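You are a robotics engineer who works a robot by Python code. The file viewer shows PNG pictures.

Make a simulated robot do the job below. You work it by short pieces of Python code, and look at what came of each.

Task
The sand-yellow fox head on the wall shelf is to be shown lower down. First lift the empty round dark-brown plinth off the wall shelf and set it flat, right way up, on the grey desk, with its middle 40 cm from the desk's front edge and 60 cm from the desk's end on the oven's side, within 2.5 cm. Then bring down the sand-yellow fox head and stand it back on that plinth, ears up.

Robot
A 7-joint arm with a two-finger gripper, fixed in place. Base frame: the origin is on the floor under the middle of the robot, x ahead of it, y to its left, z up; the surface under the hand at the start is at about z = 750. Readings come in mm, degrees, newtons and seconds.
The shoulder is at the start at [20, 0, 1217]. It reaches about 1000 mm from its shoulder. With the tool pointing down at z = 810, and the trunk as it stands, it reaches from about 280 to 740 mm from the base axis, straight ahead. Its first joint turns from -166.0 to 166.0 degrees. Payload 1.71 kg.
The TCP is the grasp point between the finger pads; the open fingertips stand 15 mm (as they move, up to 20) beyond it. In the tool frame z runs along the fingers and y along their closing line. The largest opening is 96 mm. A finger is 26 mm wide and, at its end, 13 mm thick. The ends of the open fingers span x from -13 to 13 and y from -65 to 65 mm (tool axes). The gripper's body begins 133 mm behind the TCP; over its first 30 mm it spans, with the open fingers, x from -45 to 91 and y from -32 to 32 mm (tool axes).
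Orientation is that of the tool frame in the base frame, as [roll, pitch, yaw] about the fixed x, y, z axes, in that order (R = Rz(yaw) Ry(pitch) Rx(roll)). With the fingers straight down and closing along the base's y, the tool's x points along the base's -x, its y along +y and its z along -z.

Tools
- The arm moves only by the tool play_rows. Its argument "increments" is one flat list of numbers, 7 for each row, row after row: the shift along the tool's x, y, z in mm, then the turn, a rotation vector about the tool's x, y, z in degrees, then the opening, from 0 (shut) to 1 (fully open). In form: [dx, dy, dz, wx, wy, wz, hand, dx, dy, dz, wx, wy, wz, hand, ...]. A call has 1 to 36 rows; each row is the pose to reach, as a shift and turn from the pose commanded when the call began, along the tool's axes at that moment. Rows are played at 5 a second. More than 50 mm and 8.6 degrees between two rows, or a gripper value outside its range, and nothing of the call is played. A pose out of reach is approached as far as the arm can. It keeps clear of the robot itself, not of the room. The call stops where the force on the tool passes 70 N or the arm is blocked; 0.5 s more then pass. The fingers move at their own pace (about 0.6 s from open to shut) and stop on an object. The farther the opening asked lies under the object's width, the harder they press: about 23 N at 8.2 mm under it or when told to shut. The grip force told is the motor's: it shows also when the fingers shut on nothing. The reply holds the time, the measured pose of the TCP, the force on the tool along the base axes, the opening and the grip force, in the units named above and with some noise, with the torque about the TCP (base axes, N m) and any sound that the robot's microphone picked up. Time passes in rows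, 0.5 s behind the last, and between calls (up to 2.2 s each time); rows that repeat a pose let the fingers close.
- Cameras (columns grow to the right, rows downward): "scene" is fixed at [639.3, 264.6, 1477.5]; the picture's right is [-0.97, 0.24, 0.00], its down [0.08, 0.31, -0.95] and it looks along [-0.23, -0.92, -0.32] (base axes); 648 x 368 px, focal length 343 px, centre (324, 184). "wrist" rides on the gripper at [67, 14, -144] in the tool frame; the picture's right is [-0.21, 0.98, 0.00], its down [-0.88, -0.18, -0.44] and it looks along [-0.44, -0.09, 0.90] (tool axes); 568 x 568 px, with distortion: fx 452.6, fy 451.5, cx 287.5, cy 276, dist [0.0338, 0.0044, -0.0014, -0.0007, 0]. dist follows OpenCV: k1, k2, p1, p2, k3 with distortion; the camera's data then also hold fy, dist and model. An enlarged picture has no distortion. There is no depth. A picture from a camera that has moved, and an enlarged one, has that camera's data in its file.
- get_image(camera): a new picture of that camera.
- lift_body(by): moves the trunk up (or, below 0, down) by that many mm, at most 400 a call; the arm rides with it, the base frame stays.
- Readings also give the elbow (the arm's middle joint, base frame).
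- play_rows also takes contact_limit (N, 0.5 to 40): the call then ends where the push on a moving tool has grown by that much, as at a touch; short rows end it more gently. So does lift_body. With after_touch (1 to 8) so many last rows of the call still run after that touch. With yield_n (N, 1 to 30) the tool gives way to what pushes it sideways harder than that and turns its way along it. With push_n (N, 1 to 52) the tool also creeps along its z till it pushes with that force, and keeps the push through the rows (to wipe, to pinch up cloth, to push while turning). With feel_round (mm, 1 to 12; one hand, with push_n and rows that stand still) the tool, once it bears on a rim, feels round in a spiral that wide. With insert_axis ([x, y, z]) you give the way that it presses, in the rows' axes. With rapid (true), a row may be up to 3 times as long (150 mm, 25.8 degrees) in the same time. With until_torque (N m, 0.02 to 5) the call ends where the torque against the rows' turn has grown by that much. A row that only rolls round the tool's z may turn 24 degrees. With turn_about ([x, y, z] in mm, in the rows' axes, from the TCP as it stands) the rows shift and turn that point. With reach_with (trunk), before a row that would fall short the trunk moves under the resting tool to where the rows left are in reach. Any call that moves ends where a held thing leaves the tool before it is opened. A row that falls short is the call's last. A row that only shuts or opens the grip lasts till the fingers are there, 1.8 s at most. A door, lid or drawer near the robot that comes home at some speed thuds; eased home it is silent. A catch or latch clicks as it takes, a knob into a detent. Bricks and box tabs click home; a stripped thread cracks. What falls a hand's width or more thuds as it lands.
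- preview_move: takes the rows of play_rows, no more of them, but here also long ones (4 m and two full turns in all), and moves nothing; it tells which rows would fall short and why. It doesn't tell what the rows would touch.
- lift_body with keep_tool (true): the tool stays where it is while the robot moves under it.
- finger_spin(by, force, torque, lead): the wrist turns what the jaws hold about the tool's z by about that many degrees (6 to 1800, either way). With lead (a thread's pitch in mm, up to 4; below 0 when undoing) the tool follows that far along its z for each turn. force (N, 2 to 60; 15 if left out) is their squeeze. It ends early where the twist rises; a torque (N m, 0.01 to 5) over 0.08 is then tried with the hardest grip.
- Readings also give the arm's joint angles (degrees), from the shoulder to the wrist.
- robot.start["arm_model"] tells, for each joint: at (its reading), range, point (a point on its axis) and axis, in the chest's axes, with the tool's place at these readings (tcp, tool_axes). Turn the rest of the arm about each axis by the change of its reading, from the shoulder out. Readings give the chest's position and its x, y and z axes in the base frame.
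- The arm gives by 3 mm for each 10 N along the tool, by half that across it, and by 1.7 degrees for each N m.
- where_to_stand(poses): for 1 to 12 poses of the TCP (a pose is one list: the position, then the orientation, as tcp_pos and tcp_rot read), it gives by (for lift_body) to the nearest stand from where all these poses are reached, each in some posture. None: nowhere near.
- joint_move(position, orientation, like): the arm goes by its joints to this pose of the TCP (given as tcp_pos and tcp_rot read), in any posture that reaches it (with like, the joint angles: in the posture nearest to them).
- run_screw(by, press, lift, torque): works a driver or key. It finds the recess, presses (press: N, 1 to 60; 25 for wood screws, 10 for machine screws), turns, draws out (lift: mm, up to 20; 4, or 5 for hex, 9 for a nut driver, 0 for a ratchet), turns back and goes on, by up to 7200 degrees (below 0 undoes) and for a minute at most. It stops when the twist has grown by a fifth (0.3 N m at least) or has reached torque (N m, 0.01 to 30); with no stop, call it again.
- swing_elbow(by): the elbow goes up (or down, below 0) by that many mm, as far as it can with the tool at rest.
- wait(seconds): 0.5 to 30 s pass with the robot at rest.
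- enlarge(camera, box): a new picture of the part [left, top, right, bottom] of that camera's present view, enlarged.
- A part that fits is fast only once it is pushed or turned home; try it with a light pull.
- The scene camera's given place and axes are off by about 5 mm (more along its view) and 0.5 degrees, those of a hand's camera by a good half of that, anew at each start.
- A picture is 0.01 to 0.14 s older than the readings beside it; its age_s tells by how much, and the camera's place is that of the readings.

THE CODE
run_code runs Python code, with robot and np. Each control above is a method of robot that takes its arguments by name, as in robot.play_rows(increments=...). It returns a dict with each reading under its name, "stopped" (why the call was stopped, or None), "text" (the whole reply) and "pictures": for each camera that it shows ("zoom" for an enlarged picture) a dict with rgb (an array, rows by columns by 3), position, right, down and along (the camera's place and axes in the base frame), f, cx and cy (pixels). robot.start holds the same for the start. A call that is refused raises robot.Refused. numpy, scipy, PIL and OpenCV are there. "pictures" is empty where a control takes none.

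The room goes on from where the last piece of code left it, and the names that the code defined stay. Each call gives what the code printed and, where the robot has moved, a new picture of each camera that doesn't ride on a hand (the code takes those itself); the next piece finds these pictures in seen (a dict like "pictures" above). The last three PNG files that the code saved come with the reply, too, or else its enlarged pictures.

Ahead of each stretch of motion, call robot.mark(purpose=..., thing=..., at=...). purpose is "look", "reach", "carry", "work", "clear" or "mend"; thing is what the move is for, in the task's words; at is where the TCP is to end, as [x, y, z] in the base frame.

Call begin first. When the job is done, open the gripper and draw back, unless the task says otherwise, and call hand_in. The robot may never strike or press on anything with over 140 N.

Request:
begin()

```text
The code runs in /workdir/runs/start0.
t: 0.0
tcp_pos: [367.1, -243.7, 1512.6]
tcp_rot: [-180.0, 0.0, 179.9]
ft_force: [-0.4, 0.0, -0.3]
wrist_torque: [-0.03, 0.03, -0.01]
finger_gap: 95.7
grip_force: 0.0
joint angles: [39.9, 9.5, 3.2, 57.7, 0.0, 112.1, -36.7]
elbow: [102.1, -63.1, 1608.8]
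trunk travel left (down, up): [-297.0, 89.0]
chest position: [20.7, -0.3, 1216.8]
chest axes: [[0.9999, 0.0, -0.0166], [0.0, 1.0, 0.0001], [0.0166, -0.0001, 0.9999]]
at 0 s; pictures: scene
```

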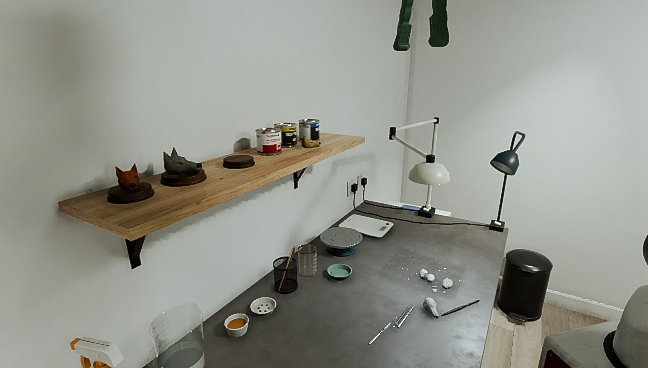

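```python
from PIL import Image
print(robot.start.keys())
print(robot.start['text'])
print(robot.start['arm_model'])
def save(p,name,scale=1):
    im=Image.fromarray(np.asarray(p['rgb']).astype(np.uint8))
    if scale!=1: im=im.resize((int(im.width*scale),int(im.height*scale)),Image.LANCZOS)
    im.save(name)
def meta(p): return {k:v for k,v in p.items() if k!='rgb'}
w0=robot.get_image(camera='wrist')['pictures']['wrist']; print(meta(w0)); save(w0,'w0.png',2)
s0=robot.get_image(camera='scene')['pictures']['scene']; print(meta(s0)); save(s0,'s0.png',2)
z=robot.enlarge(camera='scene',box=[210,100,350,190])['pictures']['zoom']; print(meta(z),z['rgb'].shape); save(z,'z0.png')
```

```text
dict_keys(['stopped', 'text', 't', 'tcp_pos', 'tcp_rot', 'ft_force', 'wrist_torque', 'finger_gap', 'grip_force', 'joint angles', 'elbow', 'trunk travel left (down, up)', 'chest position', 'chest axes', 'pictures', 'arm_model'])
t: 0.0
tcp_pos: [367.1, -243.7, 1512.6]
tcp_rot: [-180.0, 0.0, 179.9]
ft_force: [-0.4, 0.0, -0.3]
wrist_torque: [-0.03, 0.03, -0.01]
finger_gap: 95.7
grip_force: 0.0
joint angles: [39.9, 9.5, 3.2, 57.7, 0.0, 112.1, -36.7]
elbow: [102.1, -63.1, 1608.8]
trunk travel left (down, up): [-297.0, 89.0]
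chest position: [20.7, -0.3, 1216.8]
chest axes: [[0.9999, 0.0, -0.0166], [0.0, 1.0, 0.0001], [0.0166, -0.0001, 0.9999]]
{'at': [39.9, 9.46, 3.21, 57.7, 0.03, 112.09, -36.68], 'range': [[-164.0, 164.0], [-84.0, 118.0], [-147.0, 147.0], [2.0, 147.0], [-164.0, 164.0], [-115.0, 115.0], [-172.0, 172.0]], 'point': [[2.6, 0.1, -168.9], [-0.2, 0.1, 0.5], [13.1, -12.7, 119.8], [74.6, -65.0, 392.5], [140.6, -116.2, 471.1], [308.0, -243.3, 563.0], [310.4, -243.3, 493.0]], 'axis': [[0.0166, -0.0001, -0.9999], [0.6414, 0.7671, 0.0106], [0.1097, -0.1053, 0.9884], [0.5979, 0.8013, 0.0191], [0.7297, -0.5541, 0.4006], [0.5977, 0.8014, 0.0196], [0.0331, -0.0003, -0.9995]], 'slides': [False, False, False, False, False, False, False], 'tcp': [316.6, -243.4, 306.1], 'tool_axes': [[-0.9995, 0.001, -0.0331], [0.001, 1.0, -0.0002], [0.0331, -0.0003, -0.9995]]}
{'position': array([ 300.6, -228.5, 1655. ]), 'right': array([ 2.062e-01,  9.785e-01, -9.000e-04]), 'down': array([ 0.8768, -0.1843,  0.4441]), 'along': array([ 0.4343, -0.0924, -0.896 ]), 'f': 452.6, 'cx': 287.5, 'cy': 276.0, 'fy': 451.5, 'dist': array([ 0.0338,  0.0044, -0.0014, -0.0007,  0.    ]), 'model': 'radial', 'age_s': 0.034}
{'position': array([ 639.3,  264.6, 1477.5]), 'right': array([-0.9703,  0.2417,  0.    ]), 'down': array([ 0.0776,  0.3113, -0.9471]), 'along': array([-0.229 , -0.9191, -0.3208]), 'f': 343.1, 'cx': 324.0, 'cy': 184.0, 'age_s': 0.018}
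{'position': array([ 639.3,  264.6, 1477.5]), 'right': array([-0.9703,  0.2417,  0.    ]), 'down': array([ 0.0776,  0.3113, -0.9471]), 'along': array([-0.229 , -0.9191, -0.3208]), 'f': 1403.0, 'cx': 503.9, 'cy': 343.5, 'age_s': 0.018} (368, 648, 3)
at 0 s; pictures: w0.png, s0.png, z0.png
```

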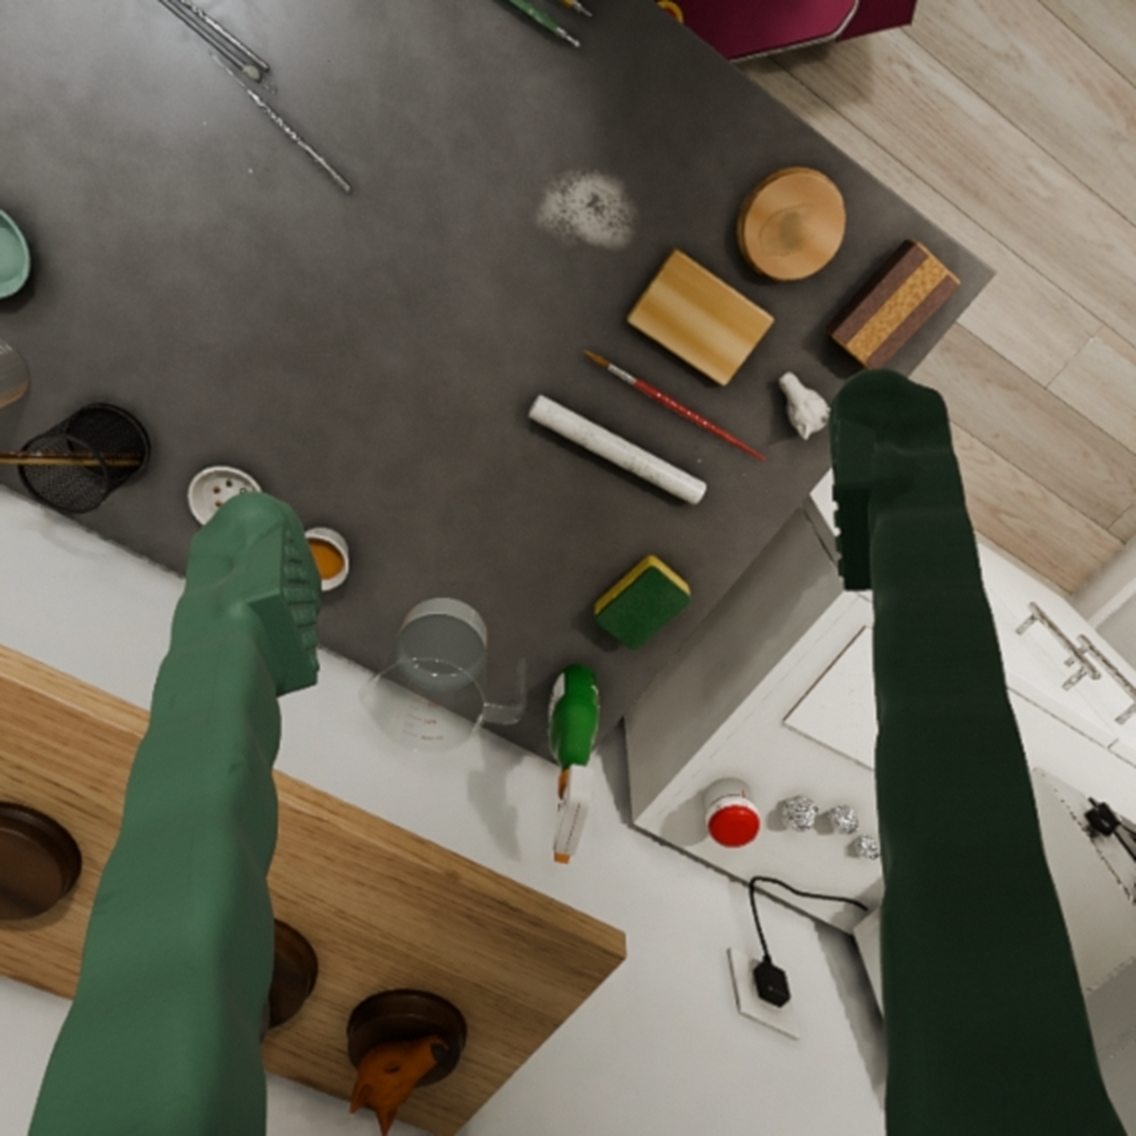

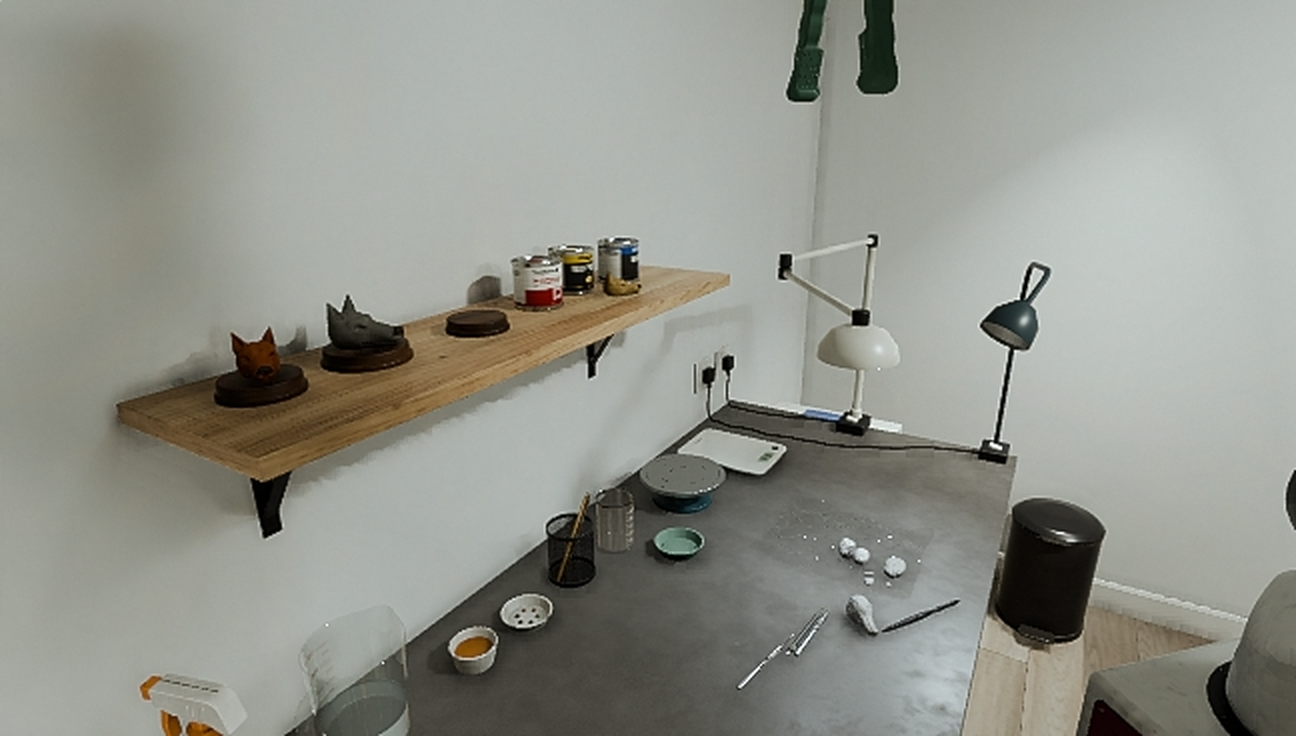

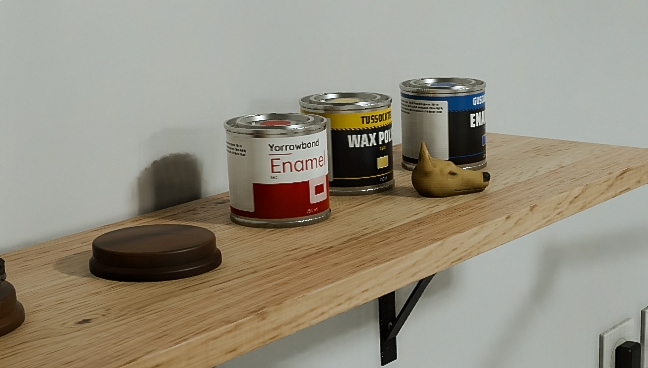

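```python
import cv2
from scipy.spatial.transform import Rotation as Rot
np.set_printoptions(suppress=True,precision=2)
def ray(p,u,v):
    if 'dist' in p and p['dist'] is not None:
        K=np.array([[p['f'],0,p['cx']],[0,p.get('fy',p['f']),p['cy']],[0,0,1.]])
        x,y=cv2.undistortPoints(np.array([[[u,v]]],float),K,np.array(p['dist'],float))[0,0]
    else:
        x=(u-p['cx'])/p['f']; y=(v-p['cy'])/p.get('fy',p['f'])
    d=x*np.array(p['right'])+y*np.array(p['down'])+np.array(p['along'])
    return np.array(p['position'],float),d/np.linalg.norm(d)
def onz(p,u,v,z):
    o,d=ray(p,u,v); return o+d*(z-o[2])/d[2]
def proj(p,X):
    X=np.atleast_2d(X)-np.array(p['position'])
    c=np.stack([X@p['right'],X@p['down'],X@p['along']],1)
    K=np.array([[p['f'],0,p['cx']],[0,p.get('fy',p['f']),p['cy']],[0,0,1.]])
    d=np.array(p['dist'],float) if 'dist' in p and p['dist'] is not None else np.zeros(5)
    return cv2.projectPoints(c,np.zeros(3),np.zeros(3),K,d)[0][:,0]
def tri(*obs):
    A=np.zeros((3,3));b=np.zeros(3);rs=[]
    for p,u,v in obs:
        o,d=ray(p,u,v);M=np.eye(3)-np.outer(d,d);A+=M;b+=M@o;rs.append((o,M))
    X=np.linalg.solve(A,b)
    return X,[round(float(np.linalg.norm(M@(X-o))),1) for o,M in rs]
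def zoom(cam,box,name,scale=2):
    p=robot.enlarge(camera=cam,box=box)['pictures']['zoom']; save(p,name,scale); return p
zs_pl=zoom('scene',[205,140,275,180],'a.png')
zs_fox=zoom('scene',[275,115,345,155],'b.png')
zw_pl=zoom('wrist',[0,370,120,490],'c.png')
for p in (zs_pl,zs_fox,zw_pl): print(meta(p),p['rgb'].shape)
```

```text
{'position': array([ 639.3,  264.6, 1477.5]), 'right': array([-0.97,  0.24,  0.  ]), 'down': array([ 0.08,  0.31, -0.95]), 'along': array([-0.23, -0.92, -0.32]), 'f': 3156.8, 'cx': 1096.8, 'cy': 404.8, 'age_s': 0.018} (368, 648, 3)
{'position': array([ 639.3,  264.6, 1477.5]), 'right': array([-0.97,  0.24,  0.  ]), 'down': array([ 0.08,  0.31, -0.95]), 'along': array([-0.23, -0.92, -0.32]), 'f': 3156.8, 'cx': 452.8, 'cy': 634.8, 'age_s': 0.018} (368, 648, 3)
{'position': array([ 300.6, -228.5, 1655. ]), 'right': array([ 0.21,  0.98, -0.  ]), 'down': array([ 0.88, -0.18,  0.44]), 'along': array([ 0.43, -0.09, -0.9 ]), 'f': 2156.0, 'cx': 1351.8, 'cy': -443.1, 'age_s': 0.034} (568, 568, 3)
at 0 s; pictures: a.png, b.png, c.png
```

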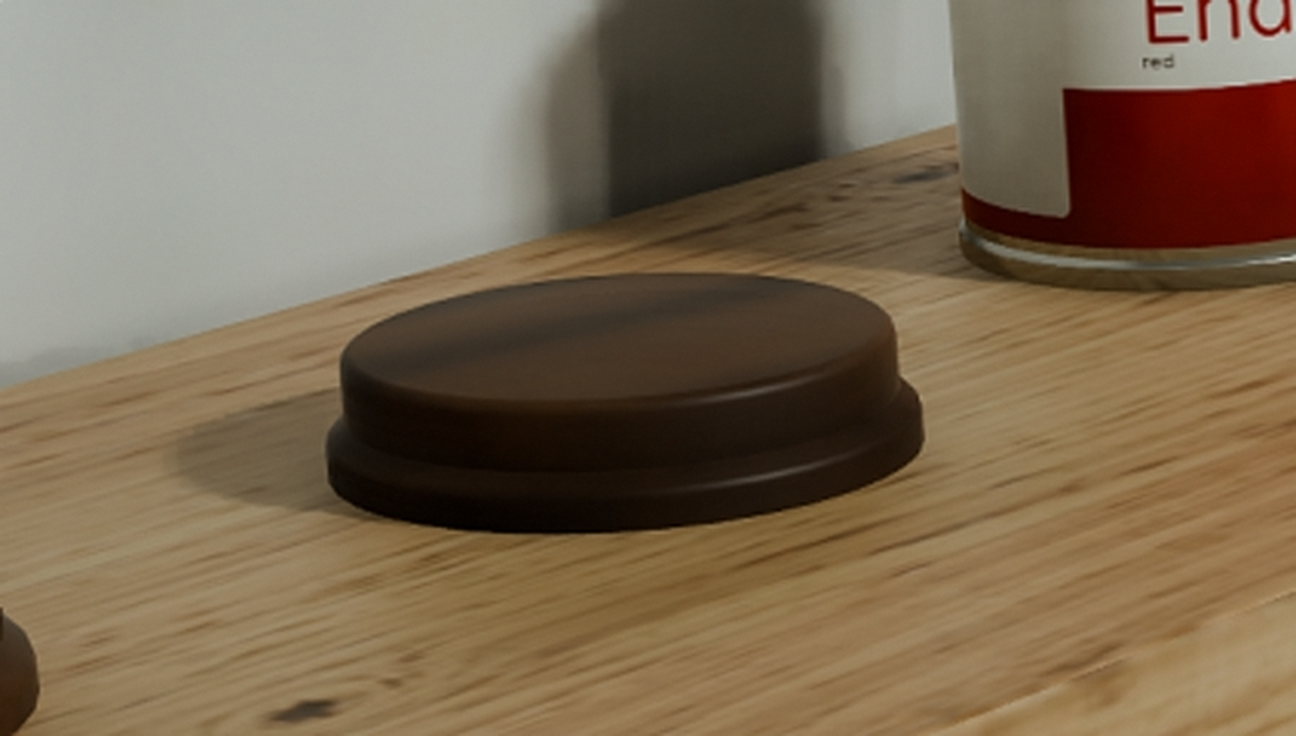

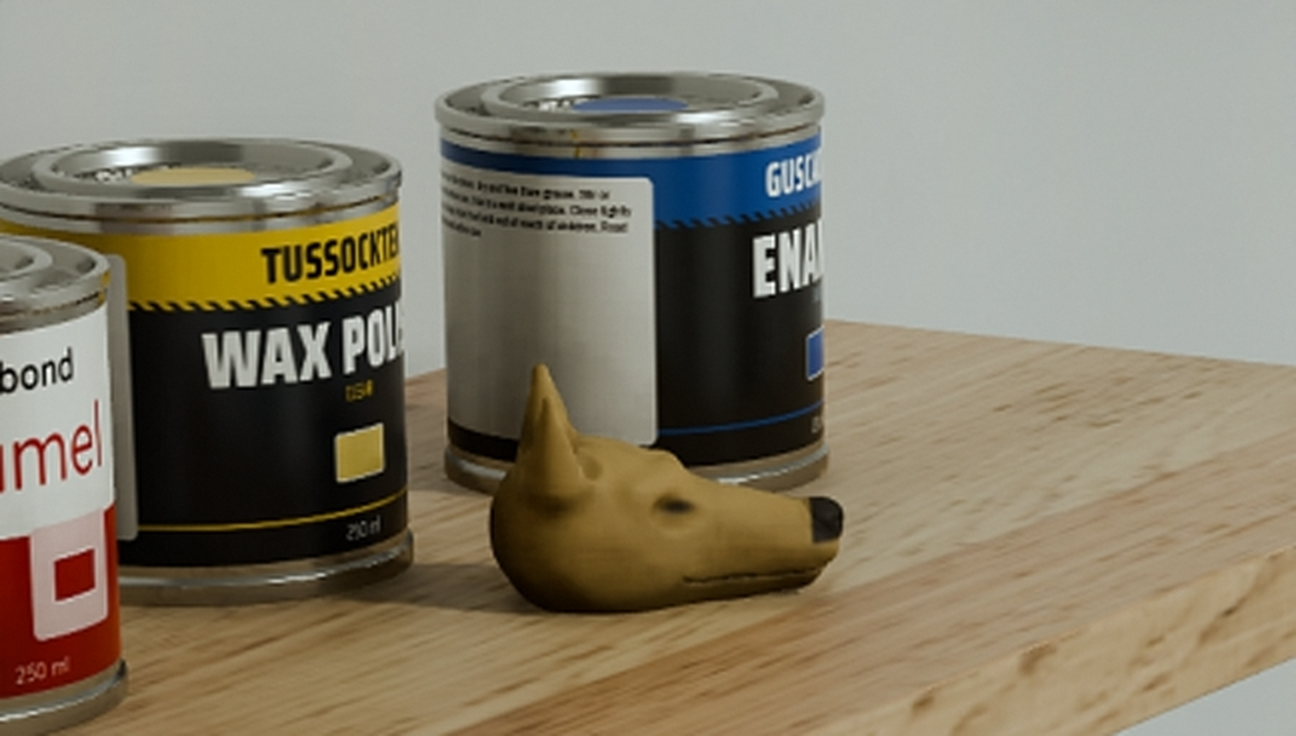

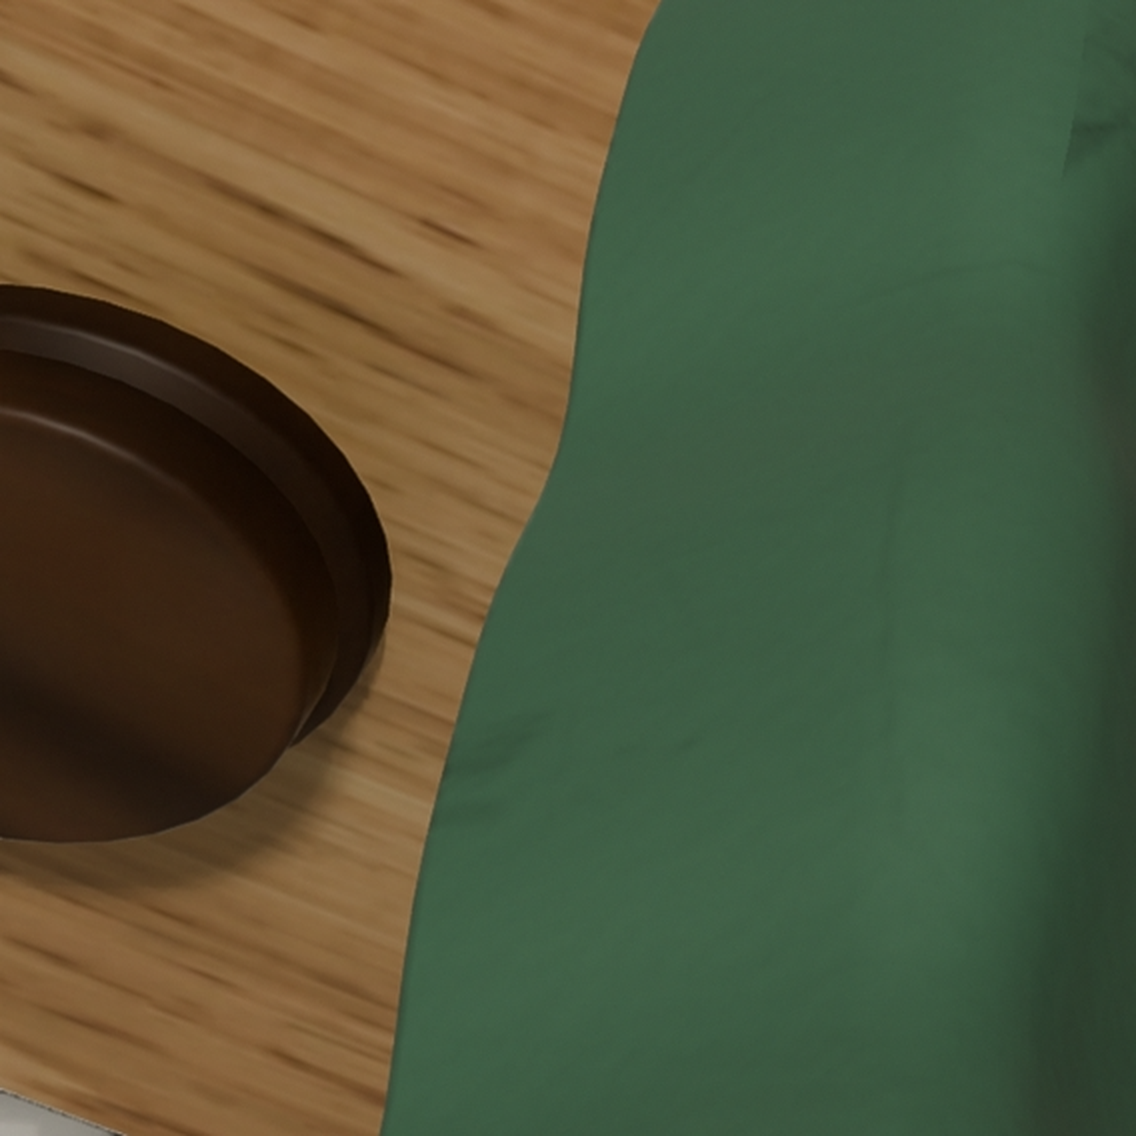

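```python
def h(u,v,s=2): return ((u+.5)/s-.5,(v+.5)/s-.5)
pairs={'shelfcorner_top':((260,461),(625,958)),'shelfcorner_bot':((261,481),(625,933)),'needle':((738,688),(350,191)),'orange':((474,648),(318,560)),'shelfback':((117,404),(455,1133)),'greendish':((679,540),(-15,250))}
for k,(a,b) in pairs.items(): print(k,tri((s0,*h(*a)),(w0,*h(*b))))
for k,b in {'corner':(995,272),'front1':(730,63),'front2':(850,158),'end1':(912,372),'end2':(815,488),'back1':(0,486),'back2':(380,677),'back3':(560,768)}.items(): print(k,onz(w0,*h(*b),750))
for k,a in {'corner far':(1016,457),'front':(962,734),'back far':(728,400),'back':(420,632)}.items(): print(k,onz(s0,*h(*a),750))
zs_c=zoom('scene',[100,210,170,250],'a.png')
zw_c=zoom('wrist',[260,420,360,520],'b.png')
zw_d=zoom('wrist',[340,10,540,210],'c.png')
```

```text
shelfcorner_top (array([ 823.23, -304.42, 1223.37]), [3.0, 3.0])
shelfcorner_bot (array([ 824.15, -303.66, 1204.33]), [4.7, 4.7])
needle (array([ 331.37, -450.39,  743.82]), [0.4, 0.4])
orange (array([ 687.96, -603.11,  757.85]), [1.9, 1.9])
shelfback (array([ 990.47, -469.18, 1223.17]), [6.3, 6.3])
greendish (array([ 315.81, -790.3 ,  767.86]), [2.6, 2.6])
corner [528.3  133.37 750.  ]
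front1 [300.59 -91.69 750.  ]
front2 [398.31   5.25 750.  ]
end1 [609.97  52.64 750.  ]
end2 [716.46 -53.86 750.  ]
back1 [ 536.85 -903.44  750.  ]
back2 [ 854.2 -584.8  750. ]
back3 [1033.47 -403.79  750.  ]
corner far [-573.85 -966.39  750.  ]
front [  83.09 -302.11  750.  ]
back far [  -35.43 -1486.48   750.  ]
back [ 770.99 -670.75  750.  ]
at 0 s; pictures: a.png, b.png, c.png
```

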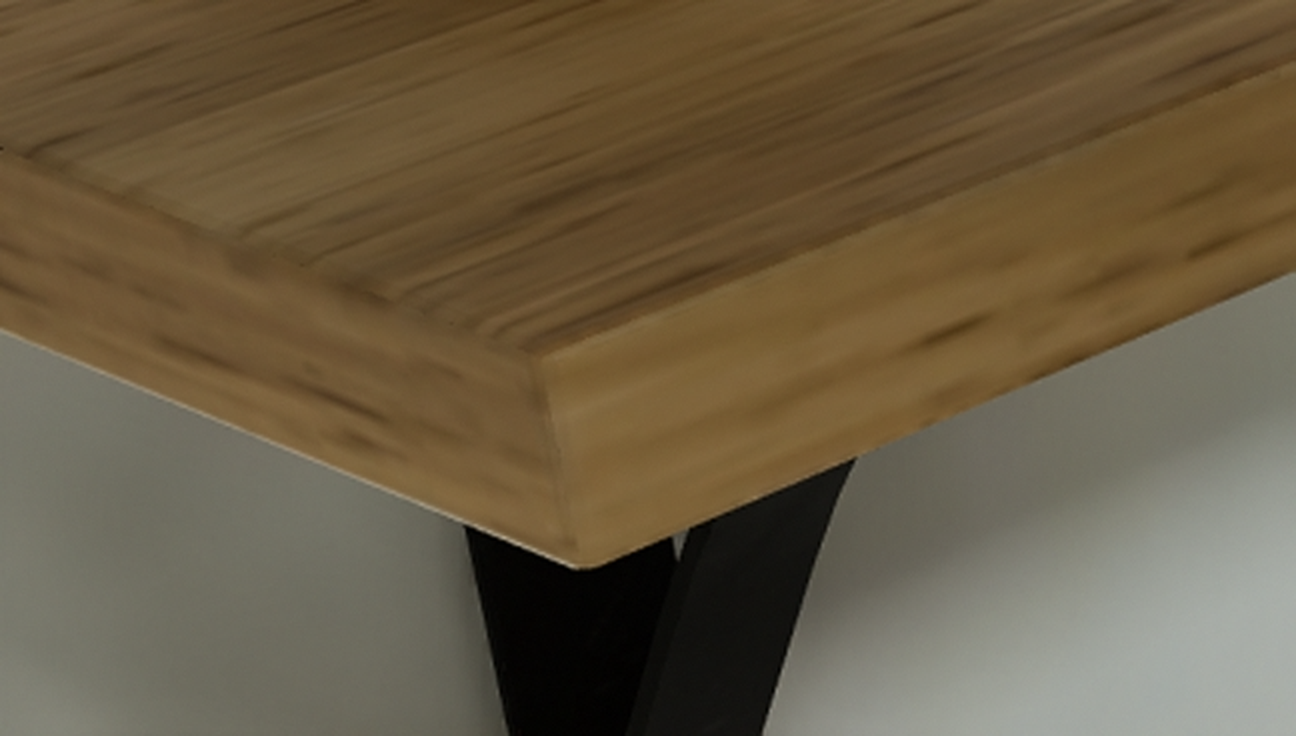

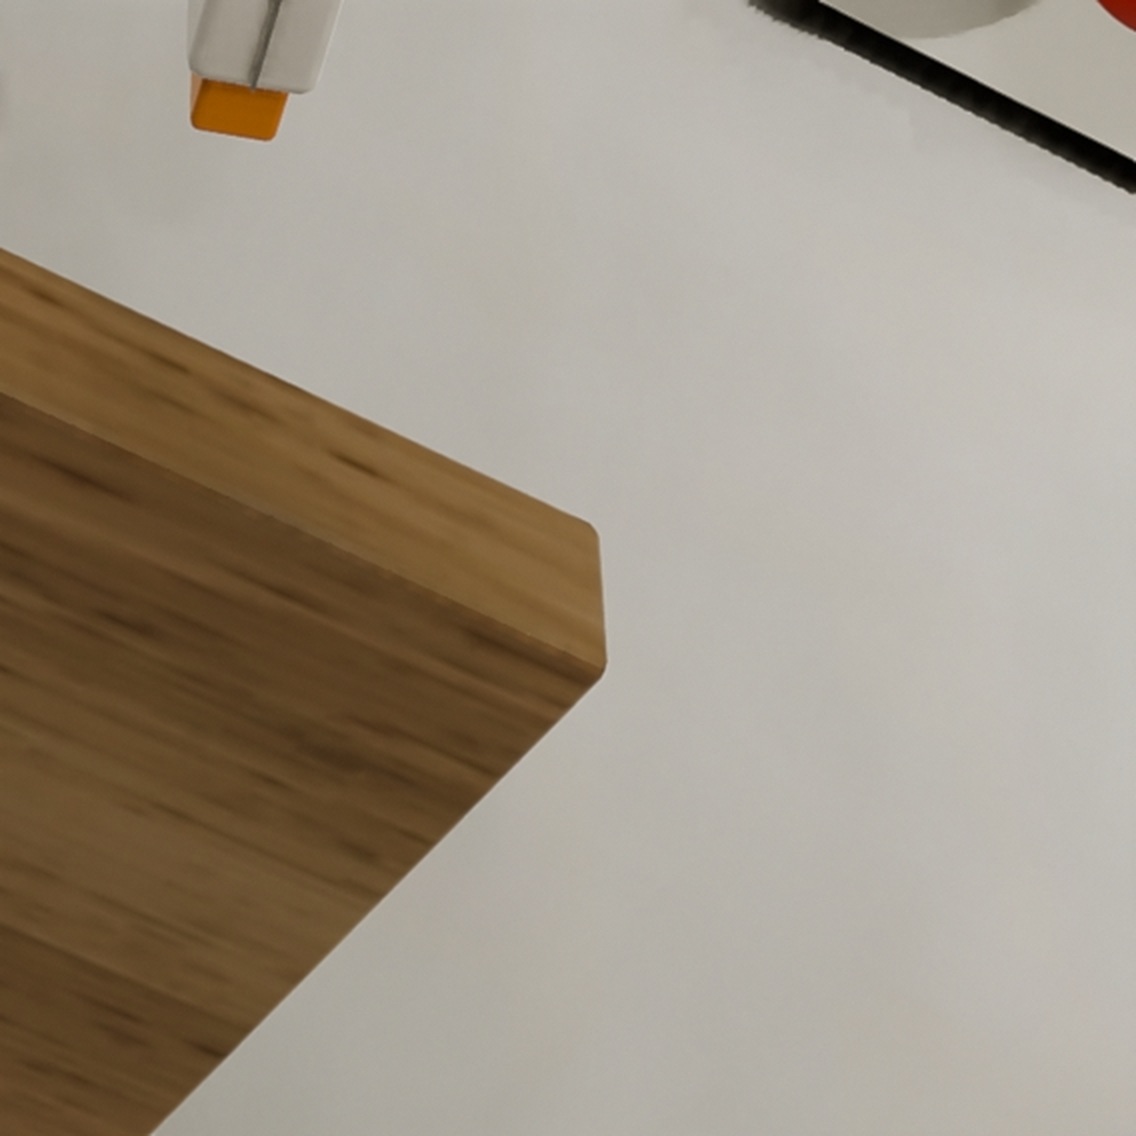

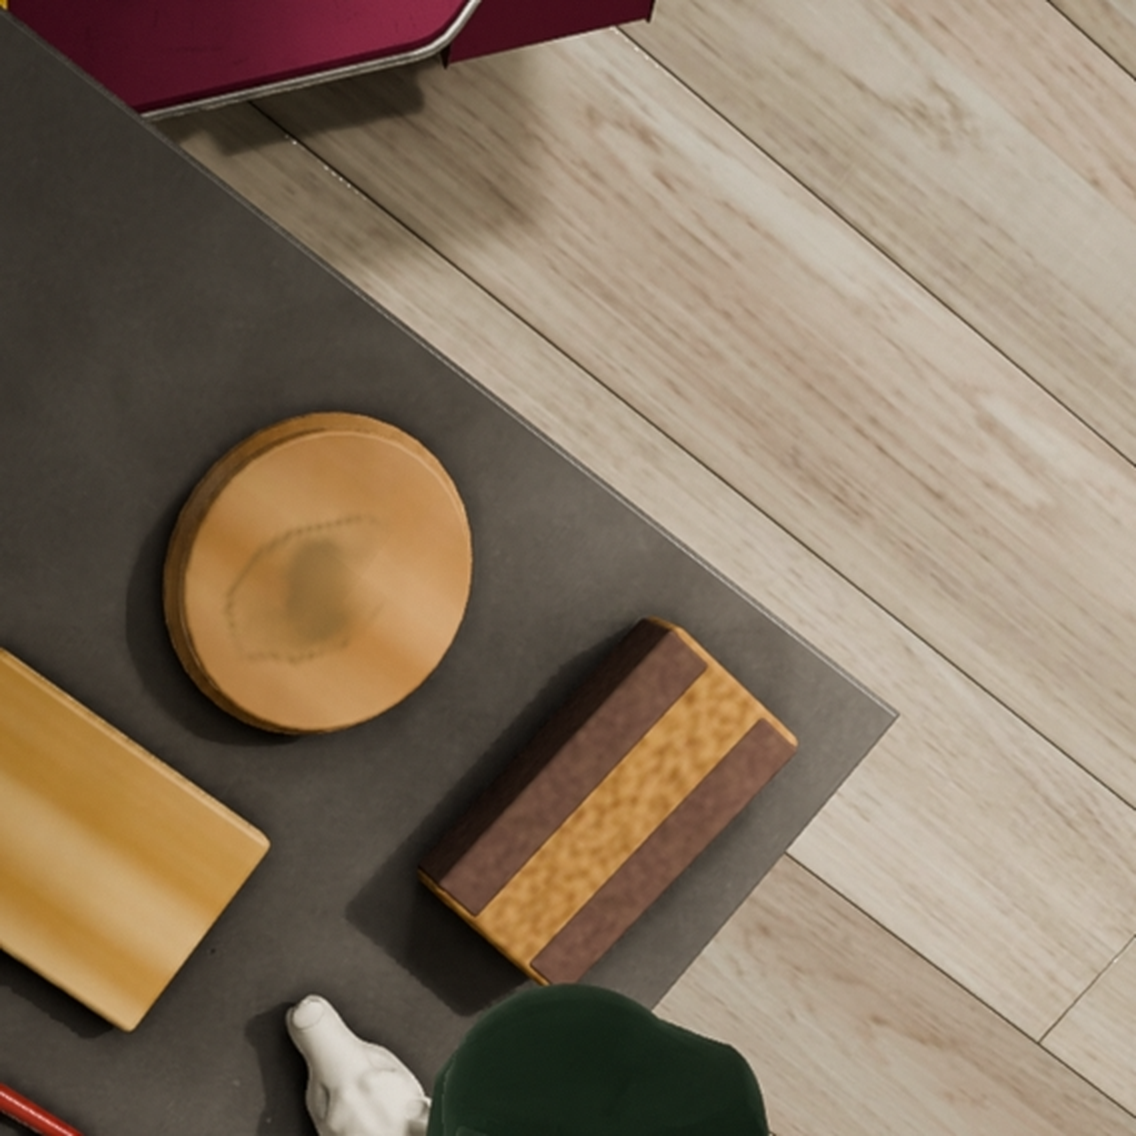

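```python
print(tri((zs_c,*h(538,358)),(zw_c,*h(604,674))),tri((zs_c,*h(580,570)),(zw_c,*h(596,526))))
for k,b in {'corner':(899,714),'f1':(140,116),'f2':(500,400),'e1':(655,1008)}.items(): print(k,onz(zw_d,*h(*b),750))
a=zoom('wrist',[368,260,568,568],'a.png')
b=zoom('scene',[340,160,560,290],'b.png')
c=zoom('wrist',[0,60,280,340],'c.png')
```

```text
(array([ 823.29, -303.2 , 1224.96]), [3.6, 3.6]) (array([ 823.13, -303.16, 1203.76]), [3.9, 3.9])
corner [529.17 135.04 750.  ]
f1 [299.57 -91.84 750.  ]
f2 [403.21  10.46 750.  ]
e1 [614.47  49.78 750.  ]
at 0 s; pictures: a.png, b.png, c.png
```

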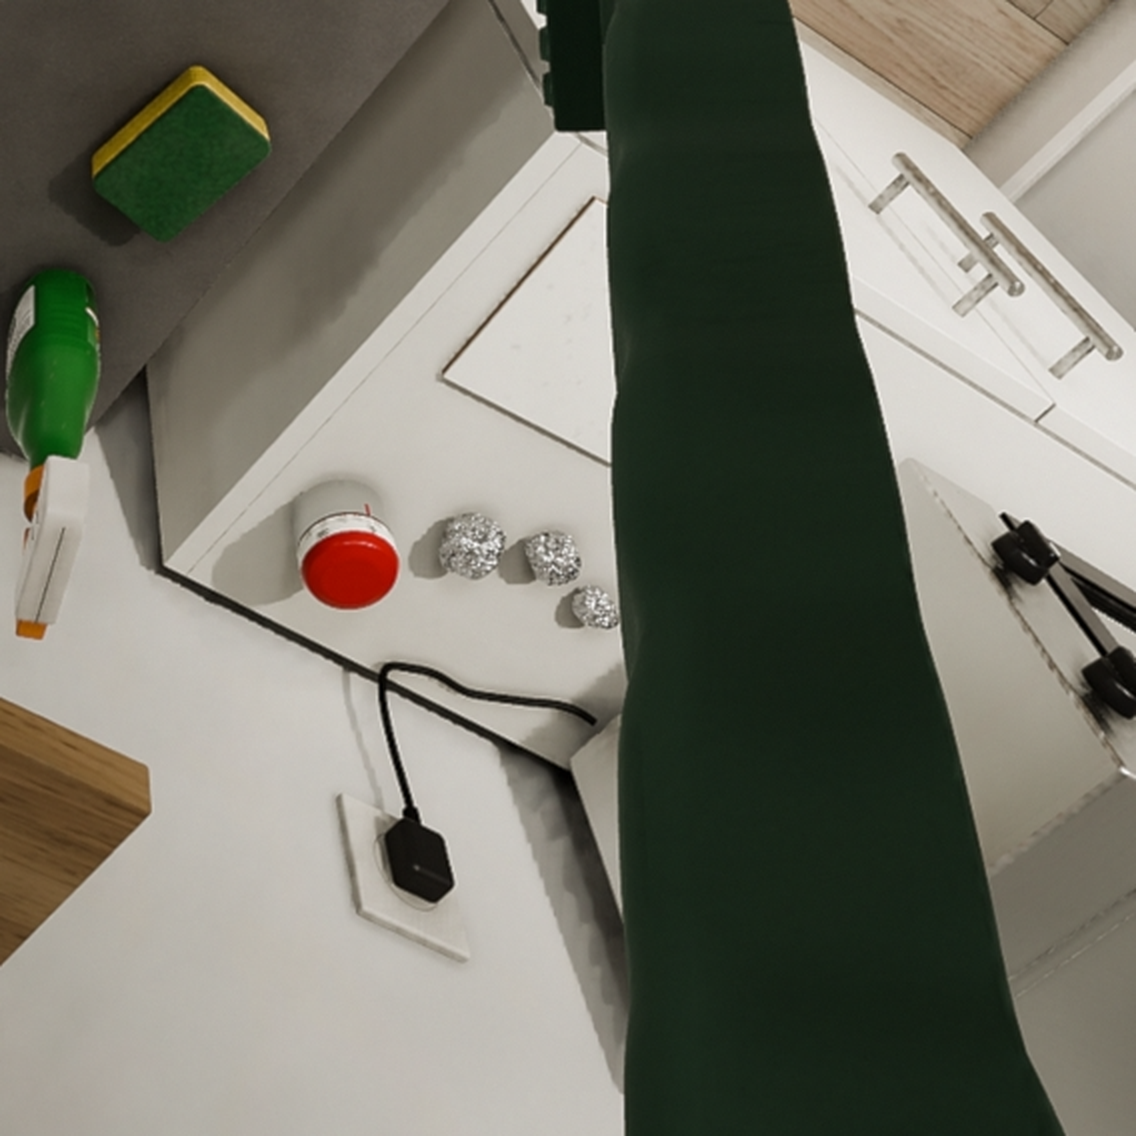

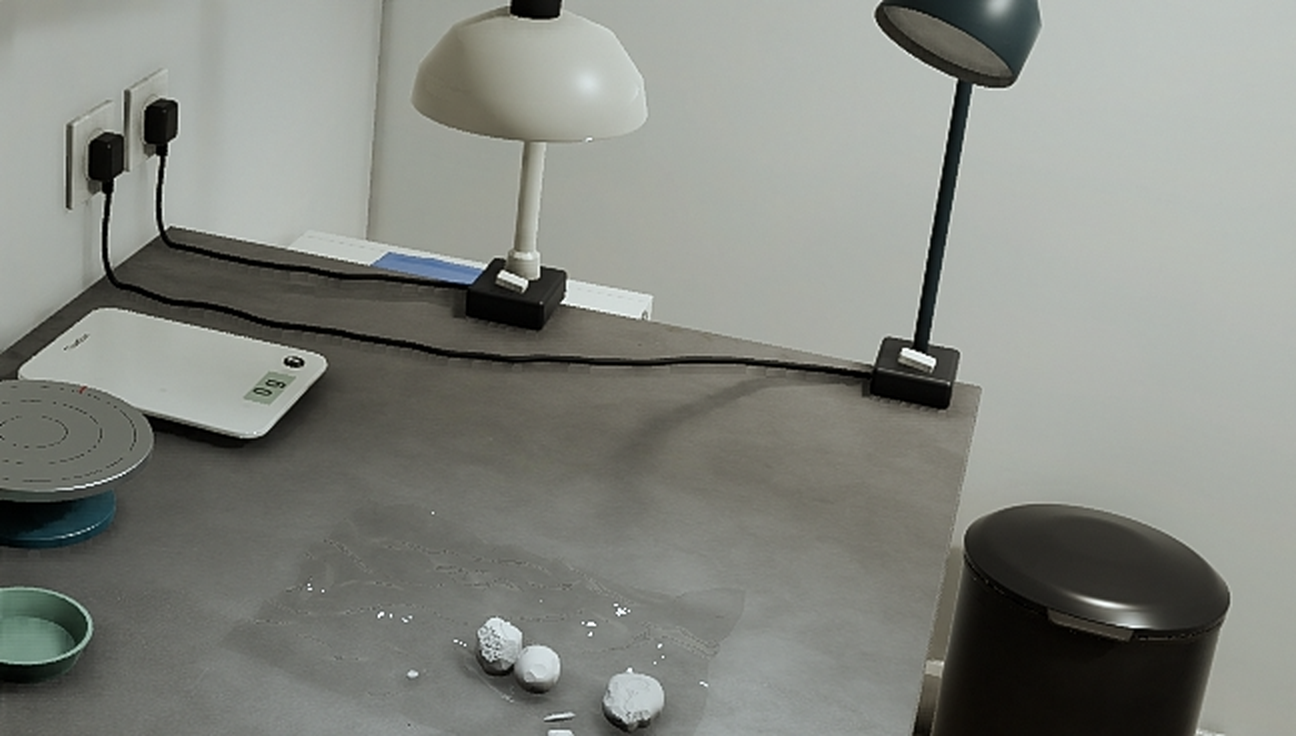

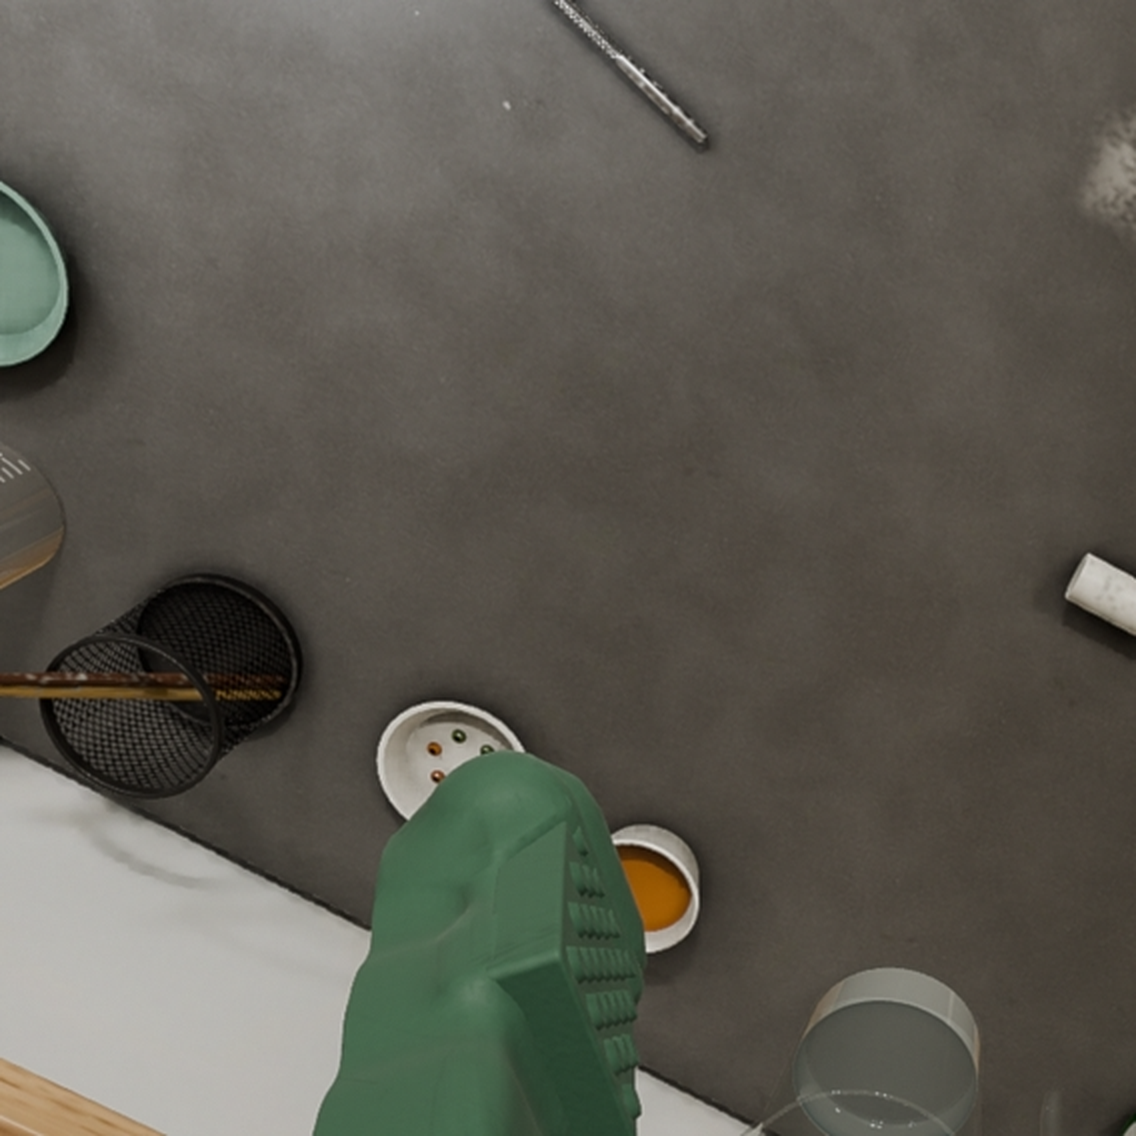

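```python
from scipy.optimize import least_squares
C=np.array([529.,135.]); av=np.array([-1,-1])/2**.5; nv=np.array([1,-1])/2**.5
def sd(X): r=np.array(X)[:2]-C; return np.array([r@av,r@nv])
def xy(s,d): return C+s*av+d*nv
def circfit(P):
    P=np.array(P)[:,:2]; c=P.mean(0)
    r=least_squares(lambda q:np.linalg.norm(P-q[:2],axis=1)-q[2],[c[0],c[1],40]); return r.x,np.abs(r.fun).max()
top_s=[(342,362),(380,325),(460,294),(560,277),(660,272),(760,276),(850,294),(893,325),(850,362),(750,387),(600,402),(480,402),(390,390)]
bot_s=[(329,478),(360,505),(440,526),(540,533),(650,528),(760,512),(860,485),(915,455)]
top_w=[(0,410),(70,425),(170,480),(260,575),(305,670),(290,748),(230,803),(140,837),(60,843),(0,838)]
bot_w=[(0,285),(100,301),(200,343),(290,410),(360,490),(390,570)]
for z in (1240,1245,1250):
    print(z,circfit([onz(zs_pl,*h(*q),z) for q in top_s]),circfit([onz(zw_pl,*h(*q),z) for q in top_w]))
for z in (1220,1225,1230):
    print(z,circfit([onz(zs_pl,*h(*q),z) for q in bot_s]),circfit([onz(zw_pl,*h(*q),z) for q in bot_w]))
for k,q in {'foxbase rear':(560,611),'foxbase mid':(650,608),'chin':(800,588),'yellow tin front':(200,605),'blue':(640,500),'shelf front':(1296,548),'shelf front2':(830,725)}.items():
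    X=onz(zs_fox,*h(*q),1225); print(k,X,sd(X))
print(xy(600,400), sd([0,0]), sd([823,-303]))
```

```text
1240 (array([ 646.09, -689.36,   40.03]), np.float64(1.572487221149565)) (array([ 644.23, -661.93,   39.16]), np.float64(0.8865442205532545))
1245 (array([ 645.95, -669.27,   39.19]), np.float64(1.5393822269305346)) (array([ 640.09, -656.71,   38.69]), np.float64(0.8758629647499845))
1250 (array([ 645.8 , -649.19,   38.34]), np.float64(1.5062772327657612)) (array([ 635.95, -651.48,   38.22]), np.float64(0.8651817093196996))
1220 (array([ 646.66, -696.64,   44.04]), np.float64(0.6694008585749529)) (array([ 647.44, -667.39,   44.67]), np.float64(0.4307320862330002))
1225 (array([ 646.52, -677.97,   43.19]), np.float64(0.656402784010254)) (array([ 643.45, -662.34,   44.16]), np.float64(0.4257811426086846))
1230 (array([ 646.38, -659.31,   42.33]), np.float64(0.6434047087321062)) (array([ 639.47, -657.3 ,   43.64]), np.float64(0.42083019938517197))
foxbase rear [ 430.05 -833.16 1225.  ] [754.56 614.63]
foxbase mid [ 413.82 -831.63 1225.  ] [764.96 602.06]
chin [ 383.8  -841.19 1225.  ] [792.94 587.59]
yellow tin front [ 492.32 -853.71 1225.  ] [725.06 673.19]
blue [ 396.28 -925.17 1225.  ] [843.5 655.8]
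shelf front [ 285.41 -852.19 1225.  ] [870.29 525.81]
shelf front2 [ 402.67 -737.76 1225.  ] [706.46 527.81]
[ 387.58 -572.11] [ 469.52 -278.6 ] [101.82 517.6 ]
at 0 s; pictures: none, as the robot has not moved
```

```python
zs_f=zoom('scene',[370,0,476,60],'a.png')
zw_f=zoom('wrist',[60,230,200,370],'b.png')
zw_f2=zoom('wrist',[380,170,520,310],'c.png')
def Rtool(az,p,roll=0):
    az,p=np.radians([az,p])
    z=np.array([np.cos(az)*np.cos(p),np.sin(az)*np.cos(p),-np.sin(p)])
    y=np.array([-np.sin(az),np.cos(az),0]); x=np.cross(y,z)
    return np.stack([x,y,z],1)@Rot.from_euler('z',roll,degrees=True).as_matrix()
def rpy(R): return Rot.from_matrix(R).as_euler('xyz',degrees=True)
def Rm(e): return Rot.from_euler('xyz',e,degrees=True).as_matrix()
for roll in (0,180):
  for p in (30,35,40,45,50,55):
    r=robot.where_to_stand(poses=[[641,-655,1248]+rpy(Rtool(-46,p,roll)).tolist()])
    r2=robot.where_to_stand(poses=[[420,-845,1248]+rpy(Rtool(-64,p,roll)).tolist()])
    r3=robot.where_to_stand(poses=[[388,-572,770]+rpy(Rtool(-56,p,roll)).tolist()])
    print(roll,p,r['text'],'|',r2['text'],'|',r3['text'])
```

```text
0 30 by: 0.0 | by: None | by: 0.0
0 35 by: None | by: None | by: 0.0
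0 40 by: None | by: None | by: 0.0
0 45 by: None | by: None | by: 0.0
0 50 by: None | by: None | by: 0.0
0 55 by: None | by: None | by: 0.0
180 30 by: 0.0 | by: None | by: 0.0
180 35 by: None | by: None | by: 0.0
180 40 by: None | by: None | by: 0.0
180 45 by: None | by: None | by: 0.0
180 50 by: None | by: None | by: 0.0
180 55 by: None | by: None | by: 0.0
at 0 s; pictures: scene, a.png, b.png, c.png
```

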